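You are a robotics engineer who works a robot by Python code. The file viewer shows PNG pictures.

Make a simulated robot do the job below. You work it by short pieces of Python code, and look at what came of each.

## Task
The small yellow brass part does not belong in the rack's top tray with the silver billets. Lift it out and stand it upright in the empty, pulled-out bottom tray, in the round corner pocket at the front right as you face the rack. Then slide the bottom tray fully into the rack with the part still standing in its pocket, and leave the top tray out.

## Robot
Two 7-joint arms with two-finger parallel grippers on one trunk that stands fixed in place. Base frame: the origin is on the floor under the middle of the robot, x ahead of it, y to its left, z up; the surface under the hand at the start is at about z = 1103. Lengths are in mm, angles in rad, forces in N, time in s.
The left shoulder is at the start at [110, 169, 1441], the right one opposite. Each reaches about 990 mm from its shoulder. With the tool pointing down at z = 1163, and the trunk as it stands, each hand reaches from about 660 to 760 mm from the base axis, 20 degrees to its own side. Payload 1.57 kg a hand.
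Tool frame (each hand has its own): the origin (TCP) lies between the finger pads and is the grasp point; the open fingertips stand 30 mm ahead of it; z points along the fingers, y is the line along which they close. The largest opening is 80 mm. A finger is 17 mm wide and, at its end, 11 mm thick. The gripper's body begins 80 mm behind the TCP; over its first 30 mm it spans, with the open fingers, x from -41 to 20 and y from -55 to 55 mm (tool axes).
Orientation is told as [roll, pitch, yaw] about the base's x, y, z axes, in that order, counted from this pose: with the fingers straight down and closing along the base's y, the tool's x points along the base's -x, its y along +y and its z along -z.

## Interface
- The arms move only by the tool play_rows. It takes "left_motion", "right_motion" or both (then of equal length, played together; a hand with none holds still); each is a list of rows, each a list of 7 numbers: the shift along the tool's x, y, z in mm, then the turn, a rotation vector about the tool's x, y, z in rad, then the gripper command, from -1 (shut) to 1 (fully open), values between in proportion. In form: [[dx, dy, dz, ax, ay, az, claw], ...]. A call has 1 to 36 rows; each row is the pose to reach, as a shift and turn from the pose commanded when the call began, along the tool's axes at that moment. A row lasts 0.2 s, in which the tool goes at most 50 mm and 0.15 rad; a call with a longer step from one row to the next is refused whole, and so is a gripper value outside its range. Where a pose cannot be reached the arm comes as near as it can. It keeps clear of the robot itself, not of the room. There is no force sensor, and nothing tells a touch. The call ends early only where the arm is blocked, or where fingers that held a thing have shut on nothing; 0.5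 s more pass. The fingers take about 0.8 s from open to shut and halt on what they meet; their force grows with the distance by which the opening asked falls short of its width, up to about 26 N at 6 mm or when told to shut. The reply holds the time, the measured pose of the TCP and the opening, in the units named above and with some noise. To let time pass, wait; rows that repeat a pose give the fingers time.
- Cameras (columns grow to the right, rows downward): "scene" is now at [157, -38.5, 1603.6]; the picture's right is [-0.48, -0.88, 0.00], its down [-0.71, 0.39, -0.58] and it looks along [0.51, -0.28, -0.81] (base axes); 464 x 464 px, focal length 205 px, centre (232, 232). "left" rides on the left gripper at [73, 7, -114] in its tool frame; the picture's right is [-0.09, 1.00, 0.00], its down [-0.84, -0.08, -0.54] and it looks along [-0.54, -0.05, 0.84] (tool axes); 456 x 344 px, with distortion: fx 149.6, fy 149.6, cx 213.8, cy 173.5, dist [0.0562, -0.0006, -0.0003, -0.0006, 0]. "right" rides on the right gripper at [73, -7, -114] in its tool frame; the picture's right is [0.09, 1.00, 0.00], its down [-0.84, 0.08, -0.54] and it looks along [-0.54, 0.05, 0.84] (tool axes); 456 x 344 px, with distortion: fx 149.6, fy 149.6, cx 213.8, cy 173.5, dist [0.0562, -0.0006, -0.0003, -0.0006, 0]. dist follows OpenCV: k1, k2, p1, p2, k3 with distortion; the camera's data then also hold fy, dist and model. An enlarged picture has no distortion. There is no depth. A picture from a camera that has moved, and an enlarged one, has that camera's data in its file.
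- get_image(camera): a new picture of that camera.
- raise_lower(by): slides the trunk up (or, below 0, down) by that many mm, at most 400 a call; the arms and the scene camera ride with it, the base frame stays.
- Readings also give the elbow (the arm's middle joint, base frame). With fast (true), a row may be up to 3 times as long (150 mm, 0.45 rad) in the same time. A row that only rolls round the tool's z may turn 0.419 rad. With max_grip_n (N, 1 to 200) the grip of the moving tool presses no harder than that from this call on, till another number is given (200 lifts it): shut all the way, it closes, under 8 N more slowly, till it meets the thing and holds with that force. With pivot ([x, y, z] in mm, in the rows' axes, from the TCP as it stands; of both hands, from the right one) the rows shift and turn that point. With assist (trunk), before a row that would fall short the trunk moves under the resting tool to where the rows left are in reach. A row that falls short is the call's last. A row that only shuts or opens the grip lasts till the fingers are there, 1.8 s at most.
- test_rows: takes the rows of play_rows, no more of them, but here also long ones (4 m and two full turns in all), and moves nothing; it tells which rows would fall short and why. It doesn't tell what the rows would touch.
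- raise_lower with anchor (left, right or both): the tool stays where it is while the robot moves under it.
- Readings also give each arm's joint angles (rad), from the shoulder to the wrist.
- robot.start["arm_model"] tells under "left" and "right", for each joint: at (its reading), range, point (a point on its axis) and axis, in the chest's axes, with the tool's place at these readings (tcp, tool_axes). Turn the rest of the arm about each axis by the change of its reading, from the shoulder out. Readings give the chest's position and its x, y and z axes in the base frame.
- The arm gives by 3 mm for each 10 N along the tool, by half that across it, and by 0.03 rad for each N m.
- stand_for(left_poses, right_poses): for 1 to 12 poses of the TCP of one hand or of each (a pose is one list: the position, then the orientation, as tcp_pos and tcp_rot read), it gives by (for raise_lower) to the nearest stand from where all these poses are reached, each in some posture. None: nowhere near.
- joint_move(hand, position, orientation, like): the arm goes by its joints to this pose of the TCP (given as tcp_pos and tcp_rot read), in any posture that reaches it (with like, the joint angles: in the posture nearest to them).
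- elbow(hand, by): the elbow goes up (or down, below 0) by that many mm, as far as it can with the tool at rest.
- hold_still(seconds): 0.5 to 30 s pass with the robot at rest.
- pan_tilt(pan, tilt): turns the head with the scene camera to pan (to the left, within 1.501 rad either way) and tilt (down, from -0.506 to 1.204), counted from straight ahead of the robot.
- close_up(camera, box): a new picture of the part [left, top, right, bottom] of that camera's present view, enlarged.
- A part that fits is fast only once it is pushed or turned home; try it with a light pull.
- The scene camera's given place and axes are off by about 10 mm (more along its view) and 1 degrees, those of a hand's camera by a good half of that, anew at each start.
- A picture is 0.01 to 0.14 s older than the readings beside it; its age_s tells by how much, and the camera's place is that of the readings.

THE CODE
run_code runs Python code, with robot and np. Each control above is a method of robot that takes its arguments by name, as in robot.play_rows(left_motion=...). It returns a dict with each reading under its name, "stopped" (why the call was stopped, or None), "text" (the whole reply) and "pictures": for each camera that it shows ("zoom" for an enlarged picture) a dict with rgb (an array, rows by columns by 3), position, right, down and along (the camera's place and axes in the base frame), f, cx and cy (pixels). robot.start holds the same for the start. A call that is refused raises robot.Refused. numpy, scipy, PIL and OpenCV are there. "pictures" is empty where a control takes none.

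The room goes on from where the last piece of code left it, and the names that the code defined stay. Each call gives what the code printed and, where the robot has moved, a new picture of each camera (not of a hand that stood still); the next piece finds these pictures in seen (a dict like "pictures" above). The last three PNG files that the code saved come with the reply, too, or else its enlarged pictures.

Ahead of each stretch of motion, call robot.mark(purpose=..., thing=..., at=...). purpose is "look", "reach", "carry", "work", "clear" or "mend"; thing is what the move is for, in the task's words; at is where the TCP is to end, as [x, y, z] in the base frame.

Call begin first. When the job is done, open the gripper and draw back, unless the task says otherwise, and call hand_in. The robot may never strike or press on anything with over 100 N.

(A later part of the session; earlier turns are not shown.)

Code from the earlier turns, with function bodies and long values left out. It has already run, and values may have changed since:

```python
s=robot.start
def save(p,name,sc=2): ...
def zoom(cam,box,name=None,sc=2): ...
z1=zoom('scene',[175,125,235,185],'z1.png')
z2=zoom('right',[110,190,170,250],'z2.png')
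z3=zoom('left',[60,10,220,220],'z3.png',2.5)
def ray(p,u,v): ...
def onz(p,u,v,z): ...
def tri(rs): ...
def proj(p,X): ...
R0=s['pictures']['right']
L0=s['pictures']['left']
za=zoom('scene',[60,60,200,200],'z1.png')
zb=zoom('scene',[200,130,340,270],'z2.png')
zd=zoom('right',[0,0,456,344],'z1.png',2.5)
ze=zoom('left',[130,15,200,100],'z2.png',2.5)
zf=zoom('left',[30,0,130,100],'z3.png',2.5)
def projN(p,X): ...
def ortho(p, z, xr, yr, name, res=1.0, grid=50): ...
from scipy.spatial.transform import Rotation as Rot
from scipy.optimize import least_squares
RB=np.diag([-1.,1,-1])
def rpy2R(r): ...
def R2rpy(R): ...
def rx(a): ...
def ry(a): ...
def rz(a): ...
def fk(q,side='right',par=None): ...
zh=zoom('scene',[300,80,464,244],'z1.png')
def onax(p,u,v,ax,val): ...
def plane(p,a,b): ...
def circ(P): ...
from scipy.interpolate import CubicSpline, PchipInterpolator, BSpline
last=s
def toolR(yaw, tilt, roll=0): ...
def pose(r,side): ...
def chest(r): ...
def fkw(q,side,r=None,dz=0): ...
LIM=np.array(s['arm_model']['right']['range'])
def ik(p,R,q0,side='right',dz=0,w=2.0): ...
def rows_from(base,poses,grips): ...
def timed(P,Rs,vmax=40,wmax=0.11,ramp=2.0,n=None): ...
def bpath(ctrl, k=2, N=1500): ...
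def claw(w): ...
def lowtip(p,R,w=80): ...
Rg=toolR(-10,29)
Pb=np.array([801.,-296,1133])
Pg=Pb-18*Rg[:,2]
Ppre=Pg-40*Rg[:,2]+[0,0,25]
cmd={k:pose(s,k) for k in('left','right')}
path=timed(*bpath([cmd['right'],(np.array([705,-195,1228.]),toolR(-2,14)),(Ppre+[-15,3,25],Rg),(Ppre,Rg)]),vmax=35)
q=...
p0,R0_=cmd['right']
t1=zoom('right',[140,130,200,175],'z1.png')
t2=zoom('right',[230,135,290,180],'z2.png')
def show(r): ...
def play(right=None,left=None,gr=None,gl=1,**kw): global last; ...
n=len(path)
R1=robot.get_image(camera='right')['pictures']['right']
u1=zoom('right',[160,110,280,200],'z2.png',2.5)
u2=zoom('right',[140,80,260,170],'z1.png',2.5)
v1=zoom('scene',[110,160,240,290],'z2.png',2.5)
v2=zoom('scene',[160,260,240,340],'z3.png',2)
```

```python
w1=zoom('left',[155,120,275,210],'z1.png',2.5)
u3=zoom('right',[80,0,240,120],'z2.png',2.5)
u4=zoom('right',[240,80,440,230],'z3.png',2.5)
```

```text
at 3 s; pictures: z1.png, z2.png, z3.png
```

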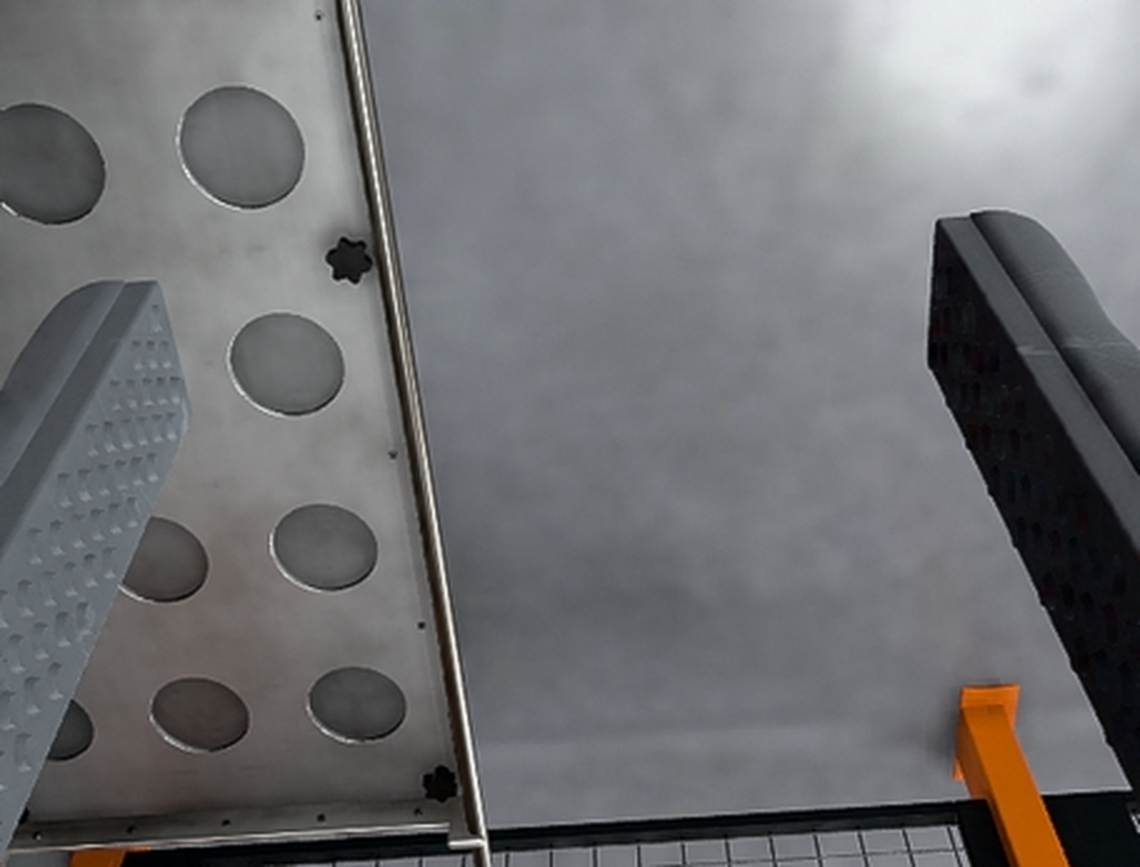

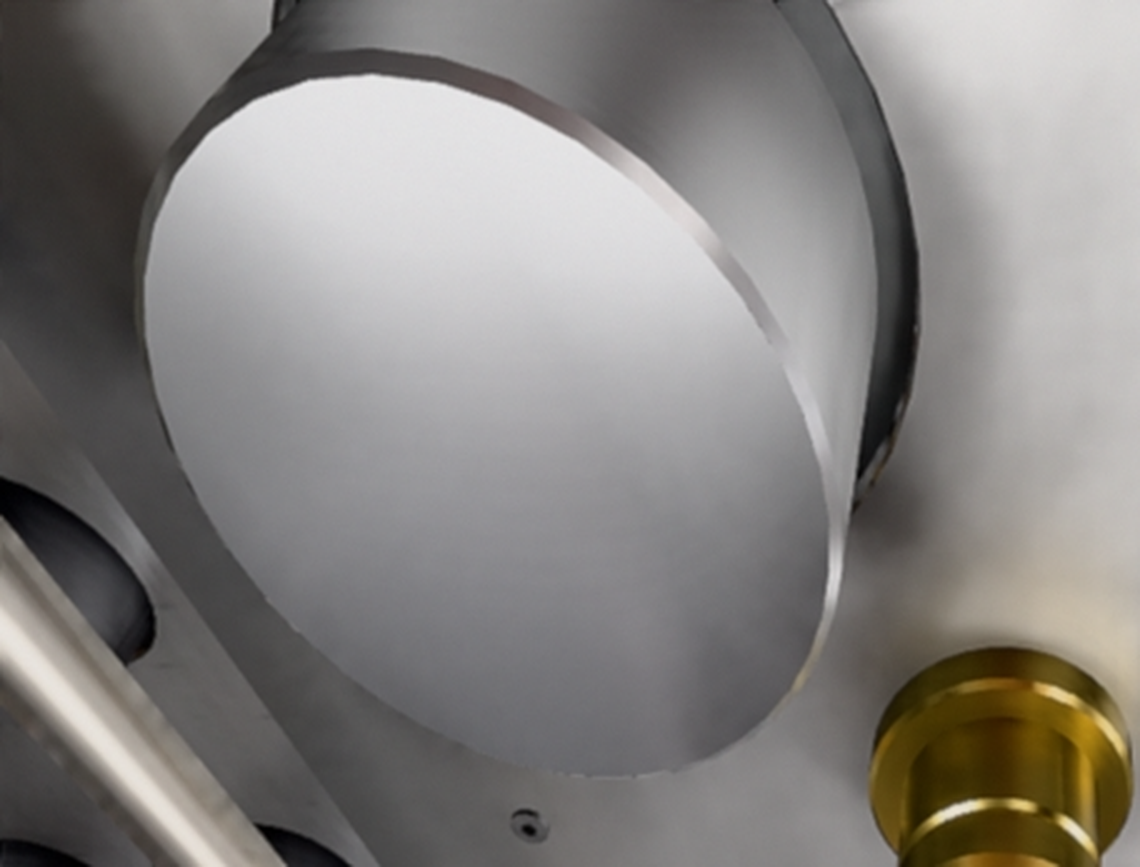

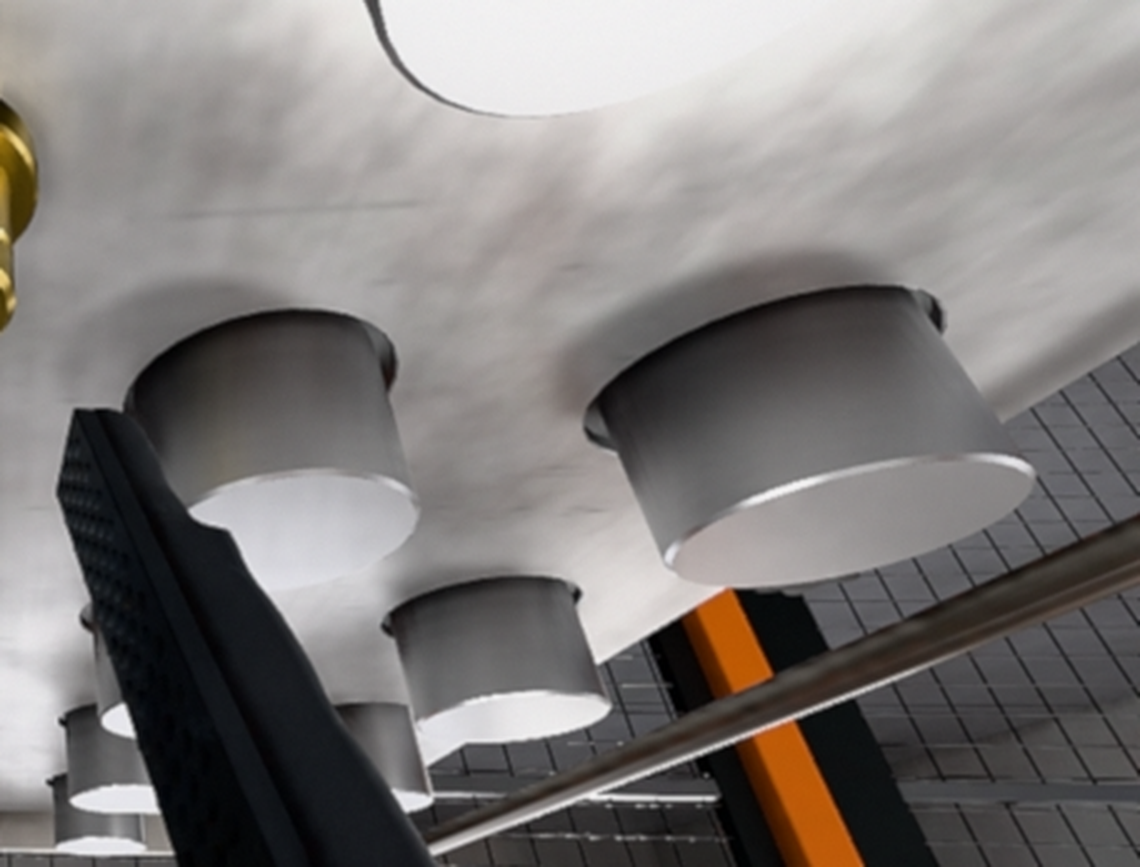

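```python
PR={}
def par(n,v,sd=None): PR[n]=(v,sd)
for c,(st,sa,sr) in dict(right=(6,10,0.011),left=(6,10,0.011),scene=(10,18,0.018)).items():
    for i,sd in enumerate((st,st,sa,sr,sr,sr)): par(f'{c}{i}',0,sd)
for n,v,sd in [('x0',555,None),('y0',-62,None),('dx',167,None),('dy',139,None),('yaw',0,None),('zt',1103,3),('rp',39,None),('zbil',1153,None),('rb',34,None),
  ('bx',801,None),('by',-296,None),('bz',1146,None),('br',16,None),('fr',24,None),('sf',66,None),('sb',-328,None),('sx',83,None),('zb',316,None),('yb',0,10),('tipz',30,1.0),('tipw',8.5,0.7),('pad',0,0.4)]: par(n,v,sd)
def corr(p,c,V):
    A=np.array([p['right'],p['down'],p['along']]).T
    B=A@Rot.from_rotvec([V[f'{c}{i}'] for i in(3,4,5)]).as_matrix()
    q=dict(p);q['position']=p['position']+A@np.array([V[f'{c}{i}'] for i in(0,1,2)])
    q['right'],q['down'],q['along']=B.T;return q
def gp(V,a,b,z): return np.array([V['x0'],V['y0'],z])+rz(V['yaw'])@np.array([a,b,0])
OBS=[]
def o_pt(p,c,sc,uv,fn,sd=0.002,name=''):
    def f(V):
        q=corr(p,c,V);return (proj(q,fn(V))-np.array(uv)/sc)/p['f']/sd
    OBS.append((name,f))
def o_circ(p,c,sc,uvs,fn,sd=0.003,name=''):
    def f(V):
        q=corr(p,c,V);C,r=fn(V)
        return np.array([(np.linalg.norm(onz(q,u/sc,v/sc,C[2])-C)-r)/np.linalg.norm(C-q['position'])/sd for u,v in uvs])
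    OBS.append((name,f))
pocket=lambda i,j:(lambda V:(gp(V,i*V['dx'],-j*V['dy'],V['zt']),V['rp']))
bpocket=lambda i,j:(lambda V:(gp(V,i*V['dx'],-j*V['dy']+V['yb'],V['zb']),V['rp']))
def billet(i,j):
    par(f'ox{i}{j}',0,2);par(f'oy{i}{j}',0,2)
    return lambda V:(gp(V,i*V['dx']+V[f'ox{i}{j}'],-j*V['dy']+V[f'oy{i}{j}'],V['zbil']),V['rb'])
screw=lambda i,k:(lambda V:gp(V,i*V['dx']+V['sx'],V[k],V['zt']+0.5))
bscrew=lambda i,k:(lambda V:gp(V,i*V['dx']+V['sx'],V[k]+V['yb'],V['zb']+0.5))
def toolof(p,side):
    sg=1 if side=='right' else -1
    p_,R_=pose(s,side);P0=s['pictures'][side]
    A0=np.array([P0['right'],P0['down'],P0['along']]).T;A=np.array([p['right'],p['down'],p['along']]).T
    R=A@np.linalg.inv(A0)@R_;return p['position']-R@(R_.T@(P0['position']-p_)),R
def tips(p,side,sc,w,lst):
    P,R=toolof(p,side)
    for sx,sy,uv in lst: o_pt(p,side,sc,uv,(lambda V,sx=sx,sy=sy:P+R@np.array([sx*V['tipw'],sy*(w/2+V['pad']),V['tipz']])),name='tip'+side)
tips(t1,'right',2,80.1,[(1,-1,(429,238)),(-1,-1,(448,472))]);tips(t2,'right',2,80.1,[(1,1,(346,260)),(-1,1,(294,484))])
tips(u1,'right',2.5,64.8,[(1,-1,(152,346)),(-1,-1,(162,478)),(1,1,(810,396)),(-1,1,(780,534))])
tips(w1,'left',2.5,80.1,[(1,-1,(159,281)),(-1,-1,(190,422)),(1,1,(935,218)),(-1,1,(927,364))])
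# right, view 0
o_pt(zd,'right',2.5,(83,280),screw(0,'sb'),0.004,'r0 sb');o_pt(zd,'right',2.5,(899,347),screw(0,'sf'),0.004,'r0 sf')
o_circ(zd,'right',2.5,[(425,432),(445,404),(485,394),(528,405),(555,442)],pocket(1,1),name='r0 p11')
o_circ(zd,'right',2.5,[(442,615),(460,595),(488,590),(520,598),(537,620)],pocket(2,1),name='r0 p21')
o_circ(zd,'right',2.5,[(612,626),(628,606),(660,599),(690,608),(704,625)],pocket(2,0),name='r0 p20')
o_circ(zd,'right',2.5,[(830,8),(780,62),(752,118),(746,170),(762,220),(805,239)],pocket(0,0),name='r0 p00')
o_circ(zd,'right',2.5,[(186,3),(212,55),(221,105),(208,158),(165,179),(120,169)],pocket(0,2),name='r0 p02')
o_circ(zd,'right',2.5,[(178,395),(195,378),(225,375),(270,390),(310,425)],pocket(1,2),name='r0 p12')
o_circ(zd,'right',2.5,[(408,497),(432,464),(480,453),(528,468),(552,503),(435,541)],billet(1,1),name='r0 b11')
o_circ(zd,'right',2.5,[(98,465),(115,440),(155,431),(205,448),(245,482)],billet(1,2),name='r0 b12')
o_circ(z2,'right',2,[(380,436),(403,456),(419,486),(420,515),(400,541),(370,551),(340,554),(318,552)],lambda V:(np.array([V['bx'],V['by'],V['bz']]),V['br']),0.002,'r0 brass')
o_circ(z2,'right',2,[(521,172),(548,193),(570,222),(583,250),(587,275)],lambda V:(np.array([V['bx'],V['by'],V['zt']+1]),V['fr']),0.002,'r0 flange')
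# right, view 1
o_circ(u2,'right',2.5,[(638,510),(672,453),(765,426),(850,453),(888,515),(850,577),(765,602),(680,580)],lambda V:(np.array([V['bx'],V['by'],V['bz']]),V['br']),0.002,'r1 brass')
o_circ(u2,'right',2.5,[(608,245),(645,188),(700,154),(770,140),(845,155),(900,192),(930,245)],lambda V:(np.array([V['bx'],V['by'],V['zt']+1]),V['fr']),0.002,'r1 flange')
o_pt(u2,'right',2.5,(159,374),screw(1,'sb'),name='r1 sb')
o_circ(u2,'right',2.5,[(370,655),(405,590),(470,558),(545,549),(640,563),(730,612),(767,685)],pocket(2,2),name='r1 p22')
o_circ(u1,'right',2.5,[(182,595),(240,544),(340,526),(460,548),(548,615),(500,680),(400,702),(260,675)],billet(2,2),name='r1 b22')
o_circ(u3,'right',2.5,[(145,300),(200,140),(372,75),(560,128),(720,270),(828,540),(770,718),(620,777),(400,710),(230,555)],billet(1,2),0.005,name='r1 b12')
o_circ(u3,'right',2.5,[(828,3),(885,120),(917,260),(912,395),(870,498),(273,20)],pocket(1,2),name='r1 p12')
o_circ(u4,'right',2.5,[(126,400),(175,345),(280,308),(360,318),(398,362)],pocket(2,1),name='r1 p21')
o_circ(u4,'right',2.5,[(583,425),(630,365),(740,312),(870,284),(925,290),(946,318)],pocket(2,0),name='r1 p20')
o_circ(u4,'right',2.5,[(383,622),(430,590),(520,575),(570,582),(582,595)],pocket(3,0),name='r1 p30')
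o_circ(u4,'right',2.5,[(380,5),(400,58),(450,102),(530,116),(600,107)],billet(1,1),0.005,name='r1 b11')
# scene
o_pt(zb,'scene',2,(306,305),screw(0,'sb'),name='s sb');o_pt(v1,'scene',2.5,(272,515),screw(0,'sf'),name='s sf');o_pt(v1,'scene',2.5,(155,232),screw(1,'sf'),name='s sf1')
o_pt(za,'scene',2,(322,528),screw(3,'sf'),name='s sf3');o_pt(za,'scene',2,(275,414),screw(4,'sf'),name='s sf4')
o_circ(z1,'scene',2,[(613,627),(599,672),(630,728),(750,770),(870,738),(914,675),(906,632)],pocket(1,2),name='s p12')
o_circ(z1,'scene',2,[(614,492),(660,425),(755,400),(860,428),(900,490),(858,552),(755,576),(652,550)],billet(1,2),name='s b12')
o_pt(z1,'scene',2,(448,405),lambda V:np.array([V['bx'],V['by'],V['bz']]),name='s brass')
o_circ(v1,'scene',2.5,[(421,630),(455,682),(525,699),(605,670),(652,595),(635,548)],pocket(0,0),name='s p00')
o_circ(v1,'scene',2.5,[(283,325),(312,365),(375,377),(450,350),(491,290)],pocket(1,0),name='s p10')
o_circ(v2,'scene',2,[(393,490),(412,435),(470,405),(412,545),(470,567),(525,547)],bpocket(0,0),name='s bp00')
o_circ(v2,'scene',2,[(274,238),(295,186),(355,157),(295,286),(345,301),(400,277)],bpocket(1,0),name='s bp10')
o_pt(v2,'scene',2,(295,412),bscrew(0,'sf'),name='s bsf')
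# left
o_pt(z3,'left',2.5,(263,546),screw(0,'sf'),0.003,name='l sf')
o_pt(ze,'left',2.5,(756,747),bscrew(0,'sf'),name='l bsf');o_pt(zf,'left',2.5,(806,792),bscrew(0,'sb'),name='l bsb')
for i,uv in((1,(319,15)),(3,(392,455)),(4,(421,625))): o_pt(w1,'left',2.5,uv,bscrew(i,'sf'),name='l bsf%d'%i)
o_circ(ze,'left',2.5,[(493,545),(520,477),(575,456),(645,490),(677,575),(655,645),(600,669),(525,630)],bpocket(0,0),name='l bp00')
o_circ(zf,'left',2.5,[(744,600),(765,548),(805,535),(870,568),(903,645),(885,698),(848,711),(775,672)],bpocket(0,2),name='l bp02')
def solve(verbose=True):
    names=list(PR)
    def F(x):
        V=dict(zip(names,x))
        return np.concatenate([f(V) for _,f in OBS]+[[(V[n]-PR[n][0])/PR[n][1] for n in names if PR[n][1]]])
    o=least_squares(F,[PR[n][0] for n in names],x_scale='jac',loss='soft_l1',f_scale=1.5)
    V=dict(zip(names,o.x));sd=np.sqrt(np.diag(np.linalg.pinv(o.jac.T@o.jac)))
    print('; '.join(f'{n}={V[n]:.3f}±{e:.3f}' for n,e in zip(names,sd)))
    if verbose: print([(n,round(float(np.sqrt(np.mean(f(V)**2))),1)) for n,f in OBS])
    return V
V=solve()
```

```text
right0=4.830±0.291; right1=2.129±0.555; right2=10.878±0.717; right3=0.006±0.002; right4=-0.005±0.002; right5=0.008±0.001; left0=0.840±0.724; left1=3.062±0.512; left2=6.279±1.033; left3=-0.004±0.002; left4=0.008±0.004; left5=-0.006±0.002; scene0=-1.635±2.538; scene1=1.162±2.040; scene2=7.788±2.227; scene3=-0.014±0.003; scene4=0.013±0.003; scene5=0.015±0.002; x0=562.988±0.560; y0=-59.701±0.481; dx=161.650±0.578; dy=135.638±0.453; yaw=0.000±0.001; zt=1102.280±1.080; rp=38.471±0.228; zbil=1149.987±1.052; rb=33.319±0.211; bx=798.110±1.132; by=-286.710±0.285; bz=1144.531±1.001; br=15.539±0.132; fr=22.941±0.340; sf=65.001±0.672; sb=-318.881±1.131; sx=80.764±0.509; zb=338.895±5.503; yb=2.484±2.580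; tipz=30.237±0.914; tipw=8.224±0.120; pad=0.773±0.275; ox11=-1.390±0.555; oy11=1.974±0.440; ox12=0.158±0.513; oy12=-1.673±0.513; ox22=2.291±1.130; oy22=0.684±0.569
[('tipright', 0.4), ('tipright', 0.3), ('tipright', 0.2), ('tipright', 0.2), ('tipright', 0.8), ('tipright', 3.2), ('tipright', 0.4), ('tipright', 0.3), ('tipleft', 0.5), ('tipleft', 1.3), ('tipleft', 0.7), ('tipleft', 0.3), ('r0 sb', 0.4), ('r0 sf', 0.4), ('r0 p11', 0.7), ('r0 p21', 0.7), ('r0 p20', 2.2), ('r0 p00', 1.0), ('r0 p02', 1.1), ('r0 p12', 0.6), ('r0 b11', 1.0), ('r0 b12', 1.2), ('r0 brass', 0.5), ('r0 flange', 0.3), ('r1 brass', 0.3), ('r1 flange', 0.2), ('r1 sb', 0.9), ('r1 p22', 0.1), ('r1 b22', 0.7), ('r1 b12', 0.5), ('r1 p12', 0.5), ('r1 p21', 0.6), ('r1 p20', 0.4), ('r1 p30', 0.4), ('r1 b11', 0.3), ('s sb', 0.2), ('s sf', 0.4), ('s sf1', 0.5), ('s sf3', 0.1), ('s sf4', 0.1), ('s p12', 0.2), ('s b12', 0.3), ('s brass', 0.7), ('s p00', 0.3), ('s p10', 0.2), ('s bp00', 0.8), ('s bp10', 0.7), ('s bsf', 0.4), ('l sf', 0.6), ('l bsf', 0.3), ('l bsb', 0.2), ('l bsf1', 0.3), ('l bsf3', 0.3), ('l bsf4', 0.3), ('l bp00', 1.4), ('l bp02', 1.2)]
at 3 s; pictures: none, as the robot has not moved
```

```python
Pb=np.array([798.6,-286.8,1131.5]);Pg=Pb-18*Rg[:,2]
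path=timed(*bpath([cmd['right'],(Pg+[-5,0,28],Rg),(Pg,Rg)]),vmax=20,ramp=1.5)
for p,R in path: print(p,lowtip(p,R,65))
robot.mark(purpose='reach',thing='yellow brass part',at=[float(v) for v in Pg])
r2=play(right=path+[path[-1]],gr=[claw(66)]*len(path)+[-1])
u5=zoom('right',[140,110,280,215],'z1.png',2.5)
```

```text
[ 775.183 -290.199 1203.27 ] 1172.9102302417625
[ 780.442 -287.844 1186.747] 1156.3872965622554
[ 785.073 -286.176 1169.973] 1139.6138177582447
[ 788.931 -285.344 1152.94 ] 1122.580431613595
[ 790.006 -285.285 1147.243] 1116.8836817422334
right err [-0.906 -1.815 -0.443] [-0.003  0.006  0.   ]
clock: 5.4
left_tcp_pos: [655.3, 170.0, 1158.6]
left_tcp_rot: [-0.002, 0.002, 0.0]
left_width: 80.1
left_joint angles: [0.852, 0.607, -0.539, 0.101, 0.255, -0.693, 0.34]
left_elbow: [466.9, 234.7, 1376.9]
right_tcp_pos: [789.1, -287.1, 1146.8]
right_tcp_rot: [-0.005, -0.501, -0.172]
right_width: 33.3
right_joint angles: [-0.55, 0.546, 0.485, 0.096, 0.07, -0.499, -0.25]
right_elbow: [493.2, -186.8, 1329.3]
right joints allow a turn about the tool's z of: [3.142, -2.967]
trunk travel left (down, up): [-754.0, 136.0]
chest position: [5.1, 0.4, 1355.9]
chest axes: [[1.0, 0.0001, -0.0035], [-0.0001, 1.0, -0.0004], [0.0035, 0.0004, 1.0]]
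head pan, tilt: [-0.503, 0.948]
at 5 s; pictures: scene, right, z1.png
```

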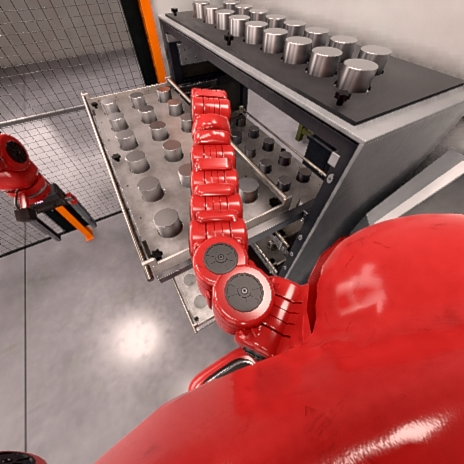

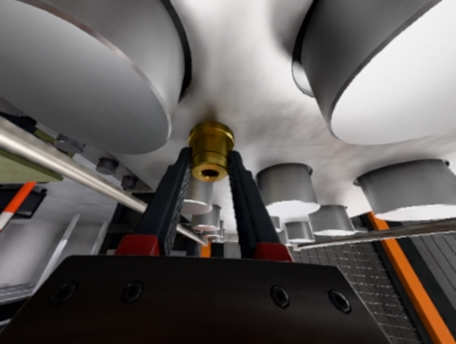

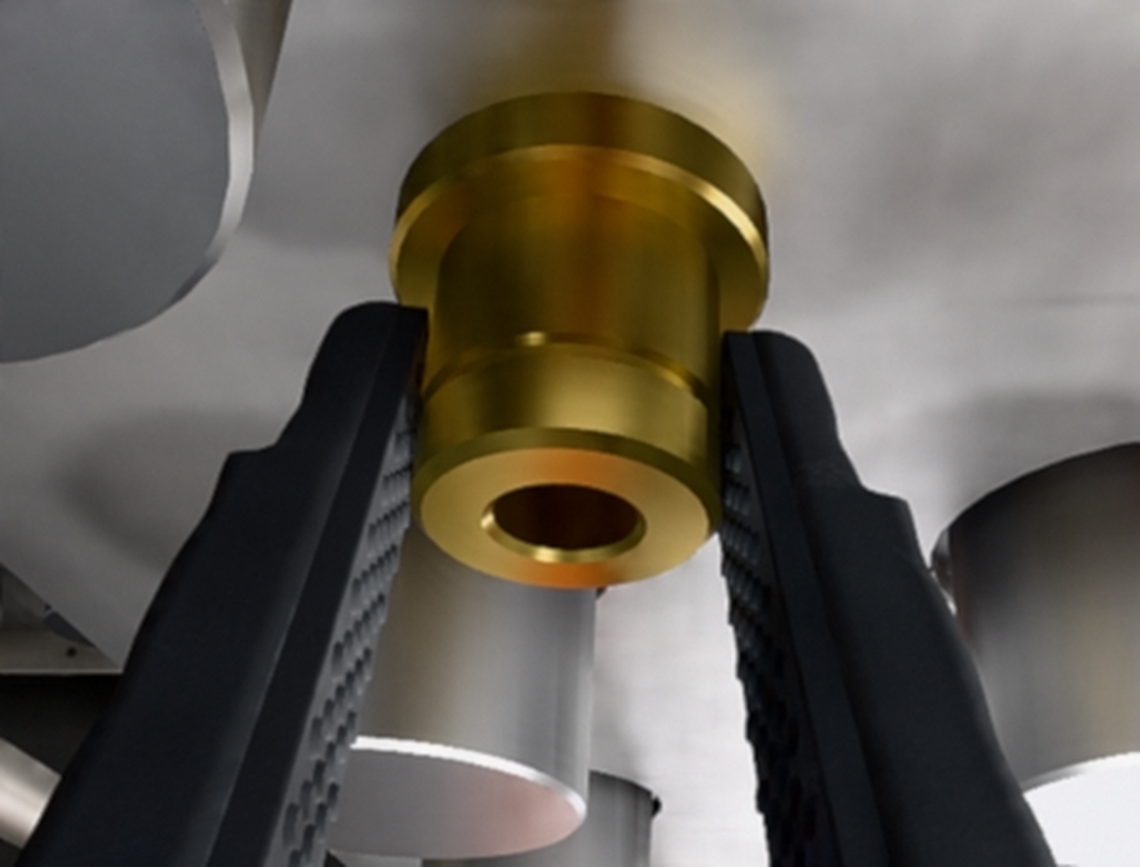

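```python
Pgm,Rgm=pose(r2,'right')
C=lambda p,c:corr(p,c,V)
cv1=C(v1,'scene');czb=C(zb,'scene')
n1,c1=plane(C(zd,'right'),(1140/2.5,257/2.5),(870/2.5,610/2.5));n2,c2=plane(C(z3,'left'),(0,290/2.5),(385/2.5,860/2.5))
for x in (550,700,900): print('top bar',x,np.linalg.solve(np.array([n1[1:],n2[1:]]),[c1-n1[0]*x,c2-n2[0]*x]))
be=onz(cv1,364/2.5,1068/2.5,1152);print('bar end',be,'rail end',onz(cv1,438/2.5,1068/2.5,1100),onz(cv1,460/2.5,1100/2.5,1060))
print('2nd tray bar end',onax(czb,588/2,765/2,0,be[0]))
print('bottom bar end',tri([ray(C(v2,'scene'),420/2,852/2),ray(C(ze,'left'),689/2.5,66/2.5)]),onax(C(v2,'scene'),420/2,852/2,0,be[0]))
czh=C(zh,'scene')
for y in (-450,-480): print(y,'post',onax(czh,365/2,360/2,1,y),onax(czh,35/2,928/2,1,y),'inner',onax(czh,210/2,400/2,1,y))
ortho(C(L0,'left'),0,(-200,2200),(-600,2400),'z1.png',3,200)
SH={k:fkw(last[k+'_joint angles'],k)[2][0] for k in('left','right')}
def polar(side,ang,rad,z): return np.array([SH[side][0]+rad*np.cos(np.radians(ang)),SH[side][1]+rad*np.sin(np.radians(ang)),z])
ctrl=[cmd['right'],(Pg+[0,0,45],Rg),(polar('right',-9,694,1238),Rg),(polar('right',6,700,1240),toolR(5,29)),(polar('right',22,700,1240),toolR(21,29)),(polar('right',38,700,1240),toolR(37,29)),(polar('right',52,690,1215),toolR(50,29))]
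pathR=timed(*bpath(ctrl),vmax=42,ramp=3.5)
n=len(pathR)
Rl=cmd['left'][1];rl=np.linalg.norm((cmd['left'][0]-SH['left'])[:2])
A=np.linspace(0,1,800)
pathL=timed([SH['left']+rz(np.radians(52*a))@(cmd['left'][0]-SH['left']+[20*a,0,-20*a]) for a in A],[rz(np.radians(52*a))@Rl for a in A],ramp=3,n=n-2);pathL+=[pathL[-1]]*2
def boxdist(P,lo,hi): return np.linalg.norm(np.maximum(0,np.maximum(np.array(lo)-P,P-np.array(hi))),axis=-1)
def dense(pts): return np.concatenate([np.linspace(a,b,6) for a,b in zip(pts[:-1],pts[1:])])
q=np.array(last['right_joint angles']);ql=np.array(last['left_joint angles'])
for (p,R),(pl,Rl_) in zip(pathR,pathL):
    q,e=ik(p,R,q);ql,el=ik(pl,Rl_,ql,'left')
    a=dense(fkw(q,'right')[2]);b=dense(fkw(ql,'left')[2])
    print(p.round(),q,round(e,1),'|',pl.round(),round(el,1),'arms',np.linalg.norm(a[:,None]-b[None],axis=-1).min().round(),'foot',boxdist(a,[385,-470,0],[1600,45,3000]).min().round())
print(ql)
print(robot.test_rows(right_motion=rows_from(cmd['right'],pathR,-1),left_motion=rows_from(cmd['left'],pathL,1))['text'])
```

```text
top bar 550 [  31.1   1142.936]
top bar 700 [  30.897 1147.398]
top bar 900 [  30.626 1153.348]
bar end [ 404.957   31.378 1152.   ] rail end [ 422.952   21.363 1100.   ] [ 430.802   23.726 1060.   ]
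2nd tray bar end [ 404.957 -435.994  915.033]
bottom bar end (array([407.94 ,  34.291, 386.63 ]), [np.float64(0.8236447281775482), np.float64(0.8236447281775015)]) [404.957  32.573 403.186]
-450 post [ 352.707 -450.    1365.913] [ 353.034 -450.     987.859] inner [ 399.938 -450.    1323.06 ]
-480 post [ 366.7   -480.    1349.084] [ 367.051 -480.     943.448] inner [ 417.376 -480.    1303.105]
[ 790. -285. 1153.] [-0.521  0.553  0.463  0.089  0.049 -0.496 -0.238] 0.0 | [ 655.  175. 1159.] 0.0 arms 303.0 foot 0.0
[ 790. -285. 1171.] [-0.499  0.563  0.445  0.094  0.023 -0.509 -0.232] 0.0 | [ 656.  189. 1158.] 0.0 arms 306.0 foot 0.0
[ 792. -283. 1201.] [-0.453  0.584  0.408  0.096 -0.029 -0.527 -0.22 ] 0.0 | [ 655.  212. 1157.] 0.0 arms 310.0 foot 0.0
[ 796. -261. 1231.] [-0.424  0.606  0.36   0.093 -0.079 -0.542 -0.197] 0.0 | [ 653.  240. 1156.] 0.0 arms 313.0 foot 0.0
[ 799. -220. 1238.] [-0.462  0.601  0.345  0.105 -0.069 -0.556 -0.186] 0.0 | [ 650.  268. 1155.] 0.0 arms 308.0 foot 0.0
[ 802. -179. 1239.] [-0.496  0.595  0.33   0.113 -0.057 -0.564 -0.175] 0.0 | [ 646.  296. 1154.] 0.0 arms 304.0 foot 0.0
[ 802. -137. 1239.] [-0.529  0.589  0.313  0.121 -0.044 -0.57  -0.164] 0.0 | [ 639.  323. 1153.] 0.0 arms 300.0 foot 0.0
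[ 799.  -95. 1240.] [-0.561  0.582  0.296  0.13  -0.03  -0.578 -0.152] 0.0 | [ 632.  350. 1151.] 0.0 arms 296.0 foot 0.0
[ 794.  -54. 1240.] [-0.591  0.574  0.279  0.141 -0.016 -0.587 -0.139] 0.0 | [ 623.  376. 1150.] 0.0 arms 292.0 foot 0.0
[ 786.  -13. 1240.] [-0.62   0.567  0.26   0.151 -0.004 -0.595 -0.125] 0.0 | [ 613.  402. 1149.] 0.0 arms 289.0 foot 0.0
[ 775.   28. 1240.] [-0.647  0.56   0.239  0.161  0.005 -0.603 -0.111] 0.0 | [ 602.  428. 1148.] 0.0 arms 286.0 foot 0.0
[ 762.   68. 1240.] [-0.673  0.554  0.218  0.17   0.012 -0.61  -0.096] 0.0 | [ 589.  453. 1147.] 0.0 arms 283.0 foot 0.0
[ 747.  106. 1240.] [-0.697  0.549  0.195  0.179  0.016 -0.617 -0.082] 0.0 | [ 575.  477. 1146.] 0.0 arms 279.0 foot 0.0
[ 729.  144. 1240.] [-0.72   0.544  0.171  0.186  0.018 -0.622 -0.068] 0.0 | [ 560.  501. 1145.] 0.0 arms 274.0 foot 0.0
[ 709.  181. 1240.] [-0.744  0.541  0.146  0.192  0.017 -0.627 -0.054] 0.0 | [ 544.  523. 1144.] 0.0 arms 269.0 foot 0.0
[ 686.  215. 1239.] [-0.768  0.534  0.122  0.201  0.018 -0.634 -0.04 ] 0.0 | [ 526.  545. 1143.] 0.0 arms 264.0 foot 0.0
[ 660.  248. 1236.] [-0.792  0.526  0.098  0.213  0.017 -0.641 -0.024] 0.0 | [ 508.  566. 1142.] 0.0 arms 260.0 foot 9.0
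[ 632.  280. 1232.] [-0.817  0.517  0.073  0.224  0.012 -0.647 -0.009] 0.0 | [ 488.  587. 1140.] 0.0 arms 255.0 foot 27.0
[ 604.  310. 1228.] [-0.843  0.51   0.048  0.232  0.003 -0.651  0.005] 0.0 | [ 472.  602. 1140.] 0.0 arms 249.0 foot 45.0
[ 574.  339. 1222.] [-0.869  0.504  0.022  0.236 -0.01  -0.65   0.018] 0.0 | [ 461.  612. 1139.] 0.0 arms 240.0 foot 63.0
[ 553.  358. 1218.] [-0.888  0.501  0.004  0.236 -0.019 -0.648  0.027] 0.0 | [ 457.  615. 1139.] 0.0 arms 233.0 foot 76.0
[ 540.  370. 1216.] [-0.9    0.5   -0.007  0.235 -0.026 -0.645  0.033] 0.0 | [ 457.  615. 1139.] 0.0 arms 227.0 foot 84.0
[ 535.  374. 1215.] [-0.904  0.5   -0.01   0.235 -0.028 -0.644  0.034] 0.0 | [ 457.  615. 1139.] 0.0 arms 226.0 foot 86.0
[ 1.605  0.582 -0.453  0.091  0.156 -0.681  0.271]
every row is in reach
at 5 s; pictures: scene, z1.png
```

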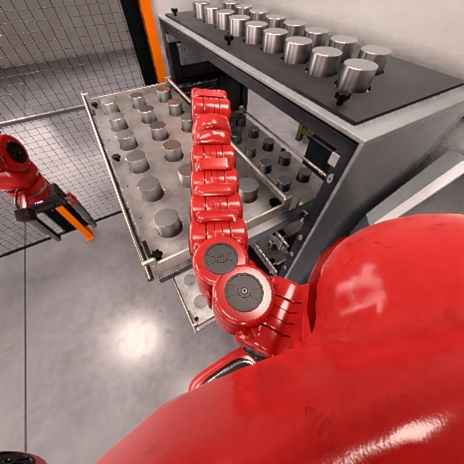

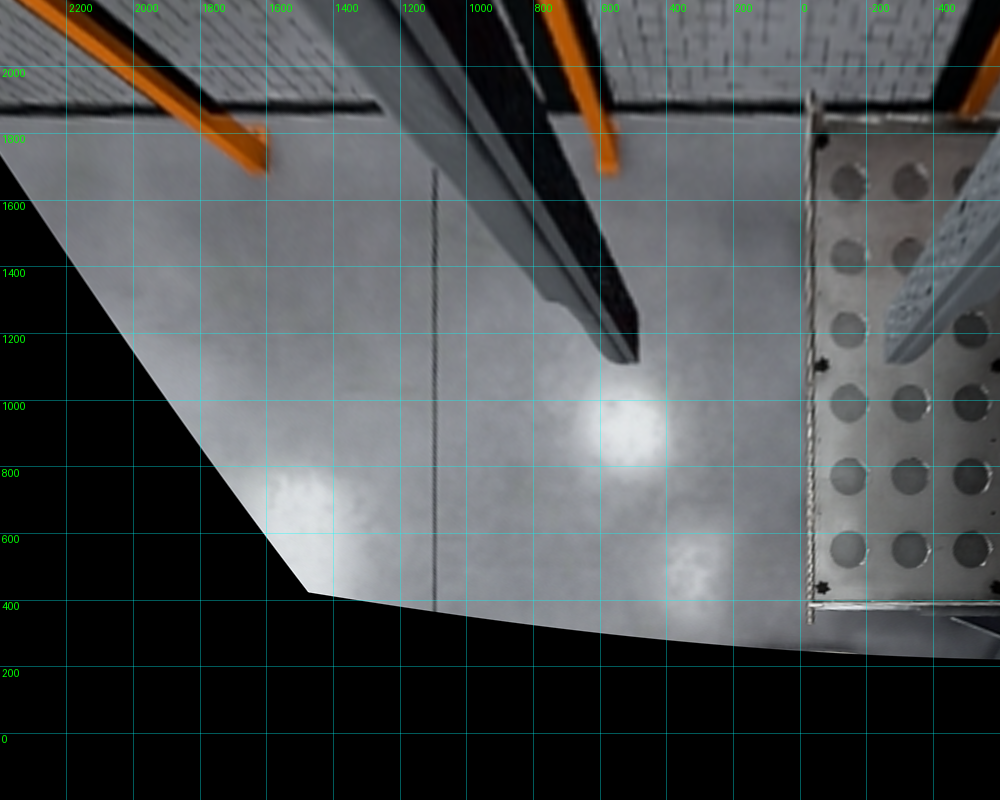

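```python
robot.mark(purpose='look',thing='way round the top tray to the bottom tray',at=[float(v) for v in Pg])
r3=robot.pan_tilt(pan=0.4,tilt=0.95);last=r3
S2=robot.get_image(camera='scene')['pictures']['scene'];save(S2,'z1.png',2)
ortho(C(S2,'scene'),0,(-400,1600),(-800,1800),'z2.png',3,200)
```

```text
at 7 s; pictures: scene, z1.png, z2.png
```

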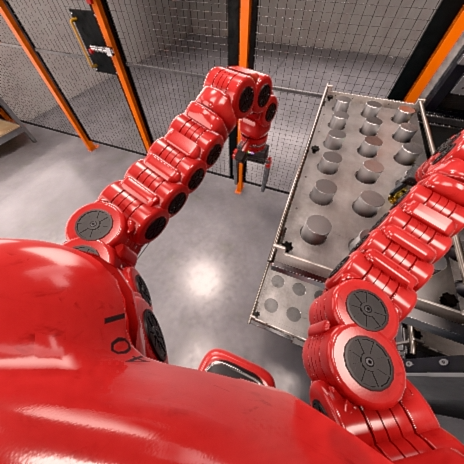

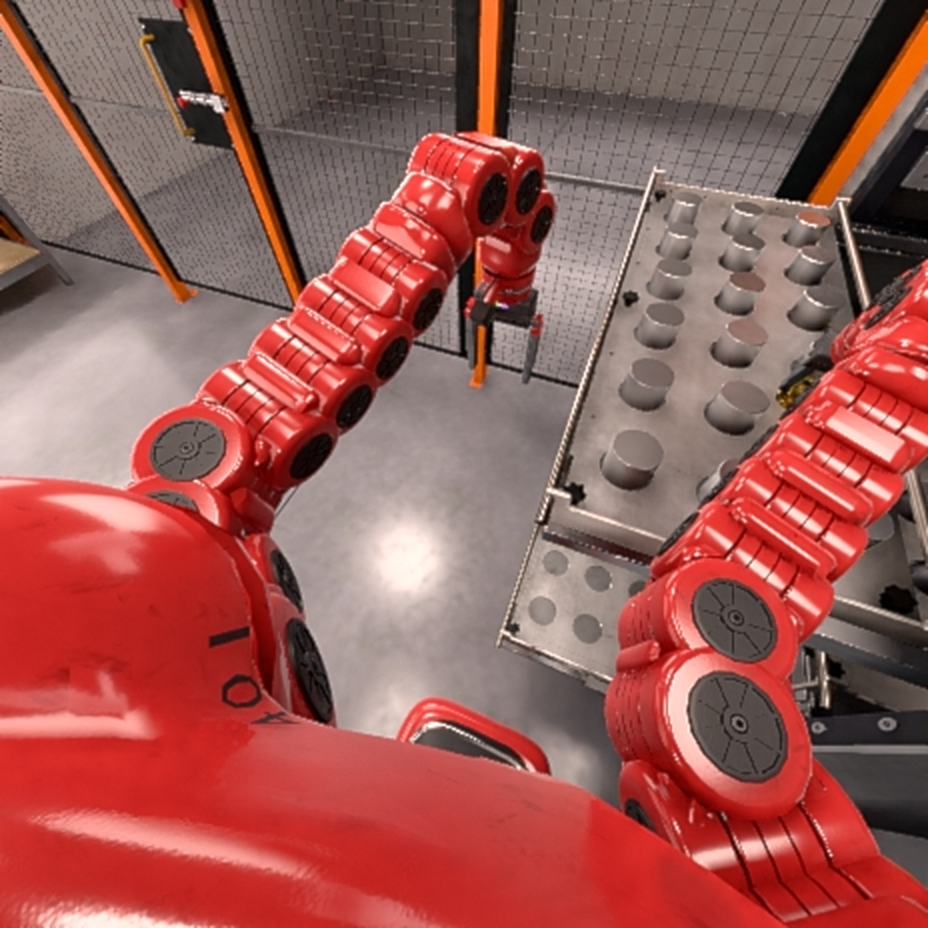

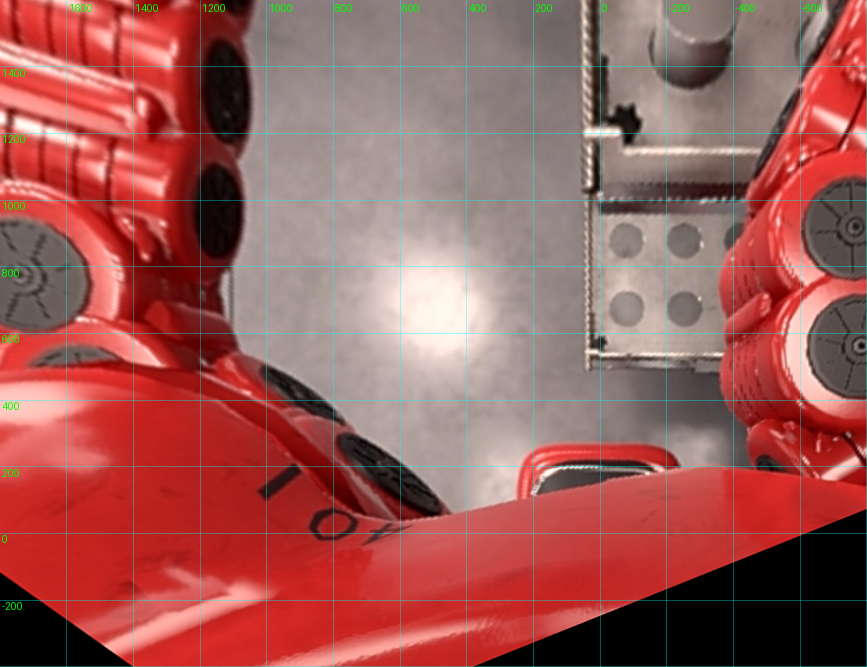

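```python
robot.mark(purpose='carry',thing='yellow brass part',at=[float(v) for v in pathR[-1][0]])
r4=play(right=pathR,left=pathL,gr=-1,gl=1)
a=dense(fkw(last['right_joint angles'],'right')[2]);b=dense(fkw(last['left_joint angles'],'left')[2])
print(fkw(last['right_joint angles'],'right')[2].round())
print('foot',boxdist(a,[405,-470,0],[1600,42,3000]).min(),'arms',np.linalg.norm(a[:,None]-b[None],axis=-1).min())
u6=zoom('right',[140,110,280,215],'z1.png',2.5)
```

```text
right err [-1.124 -0.472  0.2  ] [-0.004  0.005  0.005]
left err [-2.584 -0.074  1.4  ] [-0.001 -0.007 -0.001]
clock: 12.9
left_tcp_pos: [454.9, 614.5, 1140.2]
left_tcp_rot: [-0.006, -0.001, 0.907]
left_width: 80.1
left_joint angles: [1.66, 0.595, -0.48, 0.087, 0.199, -0.675, 0.286]
left_elbow: [293.0, 498.8, 1369.2]
right_tcp_pos: [534.2, 373.6, 1215.2]
right_tcp_rot: [0.001, -0.5, 0.877]
right_width: 33.3
right_joint angles: [-0.855, 0.497, -0.047, 0.248, -0.045, -0.658, 0.042]
right_elbow: [358.3, 149.9, 1325.3]
left joints allow a turn about the tool's z of: [3.142, -2.618]
right joints allow a turn about the tool's z of: [3.142, -3.316]
trunk travel left (down, up): [-754.0, 136.0]
chest position: [3.5, 4.3, 1353.7]
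chest axes: [[1.0, 0.0, -0.0026], [0.0, 1.0, -0.0026], [0.0026, 0.0026, 1.0]]
head pan, tilt: [0.401, 0.948]
[[ 109. -166. 1440.]
 [ 109. -166. 1355.]
 [ 127. -145. 1304.]
 [ 159. -109. 1273.]
 [ 196.  -66. 1268.]
 [ 232.  -21. 1263.]
 [ 265.   26. 1259.]
 [ 299.   72. 1268.]
 [ 329.  115. 1291.]
 [ 356.  152. 1327.]
 [ 377.  180. 1372.]
 [ 396.  207. 1415.]
 [ 430.  252. 1430.]
 [ 463.  293. 1407.]
 [ 482.  316. 1355.]
 [ 530.  374. 1219.]]
foot 104.19795951920896 arms 230.7932997762124
at 13 s; pictures: scene, right, left, z1.png
```

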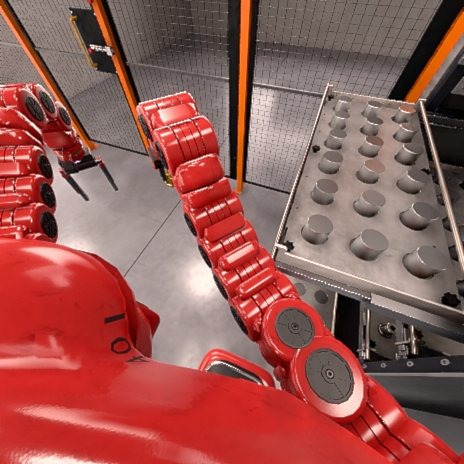

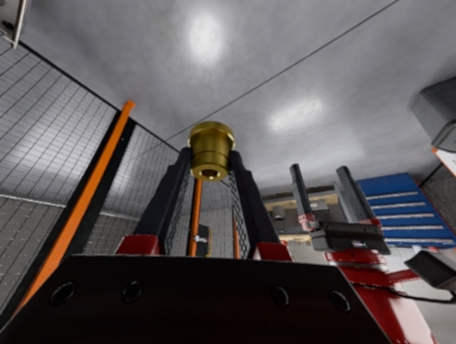

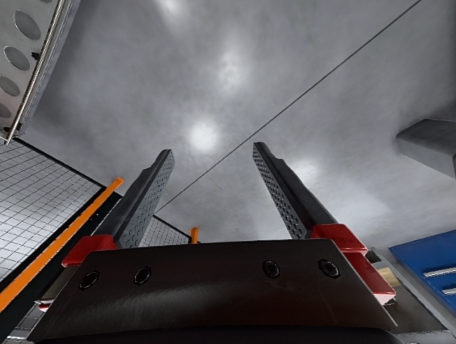

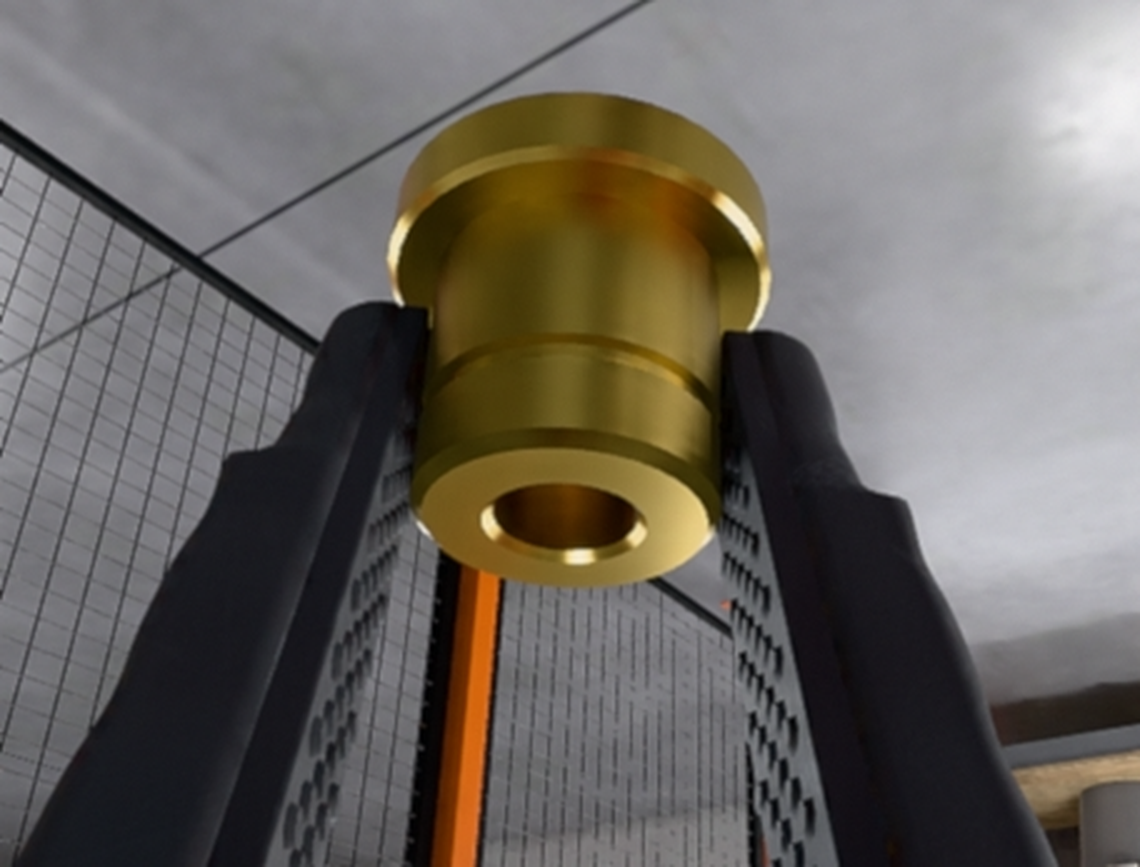

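```python
S3=C(seen['scene'],'scene');L3=C(seen['left'],'left')
print('bin',onz(L3,395,135,0),onz(L3,425,120,0))
print('arm right edge',[onz(S3,u,v,z).round() for u,v,z in[(266,252,1330),(277,272,1305),(296,290,1300),(322,320,1305)]])
def gripR(phi,t):  # closing axis square to the bar; phi: lean toward -y, t: lean toward +x
    return rx(-np.radians(phi))@ry(-np.radians(t))@RB
for dz in(-400,-500):
  print(dz)
  q=np.array(last['right_joint angles'])
  for p,R in [(np.array([560,300,650.]),toolR(40,29)),(np.array([570,120,500.]),toolR(22,29)),(np.array([554,-57,450.]),toolR(5,29)),(np.array([554,-57,378.]),toolR(5,29)),(np.array([580,70,450.]),gripR(35,30)),(np.array([610,40,398.]),gripR(35,30)),(np.array([610,-200,398.]),gripR(35,30)),(np.array([610,-430,398.]),gripR(35,30)),(np.array([610,-430,398.]),gripR(45,30))]:
    q,e=ik(p,R,q,dz=dz);print(p,q,round(e,1))
  print(fkw(q,'right',dz=dz)[2].round())
x1=zoom('scene',[330,280,464,414],'z1.png',2)
x2=zoom('scene',[230,80,464,314],'z2.png',2)
```

```text
bin [-356.016 1877.788    0.   ] [-523.923 1883.92     0.   ]
arm right edge [array([ 318.,   46., 1330.]), array([ 306.,   22., 1305.]), array([ 291.,  -12., 1300.]), array([ 262.,  -51., 1305.])]
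-400
[560. 300. 650.] [-0.828  0.321 -0.005  0.355 -0.072 -0.625  0.097] 0.0
[570. 120. 500.] [-0.631  0.131  0.019  0.46  -0.08  -0.58   0.208] 0.0
[554. -57. 450.] [-0.326  0.021  0.038  0.529 -0.044 -0.563  0.238] 0.0
[554. -57. 378.] [-0.336  0.018  0.031  0.454 -0.062 -0.46   0.258] 0.0
[580.  70. 450.] [-0.95   0.233  0.054  0.234 -0.699 -0.562  0.644] 0.0
[610.  40. 398.] [-0.901  0.272  0.076  0.123 -0.692 -0.457  0.785] 0.0
[ 610. -200.  398.] [-0.582  0.066  0.226  0.359 -0.31  -0.48   0.377] 0.0
[ 610. -430.  398.] [-0.274  0.063  0.404  0.288  0.159 -0.316  0.047] 0.0
[ 610. -430.  398.] [-0.396  0.055  0.391  0.267 -0.104 -0.316  0.206] 0.0
[[ 109. -166. 1040.]
 [ 109. -166.  955.]
 [ 112. -165.  897.]
 [ 118. -162.  840.]
 [ 126. -159.  783.]
 [ 143. -176.  731.]
 [ 165. -211.  690.]
 [ 200. -239.  654.]
 [ 245. -258.  624.]
 [ 298. -266.  603.]
 [ 355. -264.  592.]
 [ 408. -262.  581.]
 [ 460. -274.  560.]
 [ 502. -298.  530.]
 [ 532. -335.  493.]
 [ 610. -430.  398.]]
-500
[560. 300. 650.] [-0.583  0.393 -0.242  0.338 -0.357 -0.681  0.044] 0.0
[570. 120. 500.] [-0.567  0.179 -0.154  0.511 -0.446 -0.681 -0.039] 0.0
[554. -57. 450.] [-0.336  0.066 -0.15   0.602 -0.456 -0.681 -0.093] 0.0
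[554. -57. 378.] [-0.263  0.031 -0.183  0.548 -0.423 -0.577 -0.073] 0.0
[580.  70. 450.] [-0.815  0.235 -0.07   0.326 -0.962 -0.641  0.342] 0.0
[610.  40. 398.] [-0.719  0.229 -0.059  0.283 -0.888 -0.579  0.429] 0.0
[ 610. -200.  398.] [-0.362  0.078  0.068  0.468 -0.565 -0.568 -0.008] 0.0
[ 610. -430.  398.] [ 0.176  0.091  0.187  0.442 -0.066 -0.464 -0.334] 0.0
[ 610. -430.  398.] [ 0.051  0.074  0.214  0.427 -0.246 -0.438 -0.245] 0.0
[[ 109. -166.  940.]
 [ 109. -166.  855.]
 [ 113. -166.  797.]
 [ 122. -167.  740.]
 [ 134. -168.  684.]
 [ 146. -181.  629.]
 [ 157. -205.  578.]
 [ 189. -229.  537.]
 [ 238. -247.  513.]
 [ 295. -257.  511.]
 [ 349. -256.  530.]
 [ 400. -256.  549.]
 [ 456. -271.  549.]
 [ 502. -298.  530.]
 [ 532. -335.  493.]
 [ 610. -430.  398.]]
at 13 s; pictures: z1.png, z2.png
```

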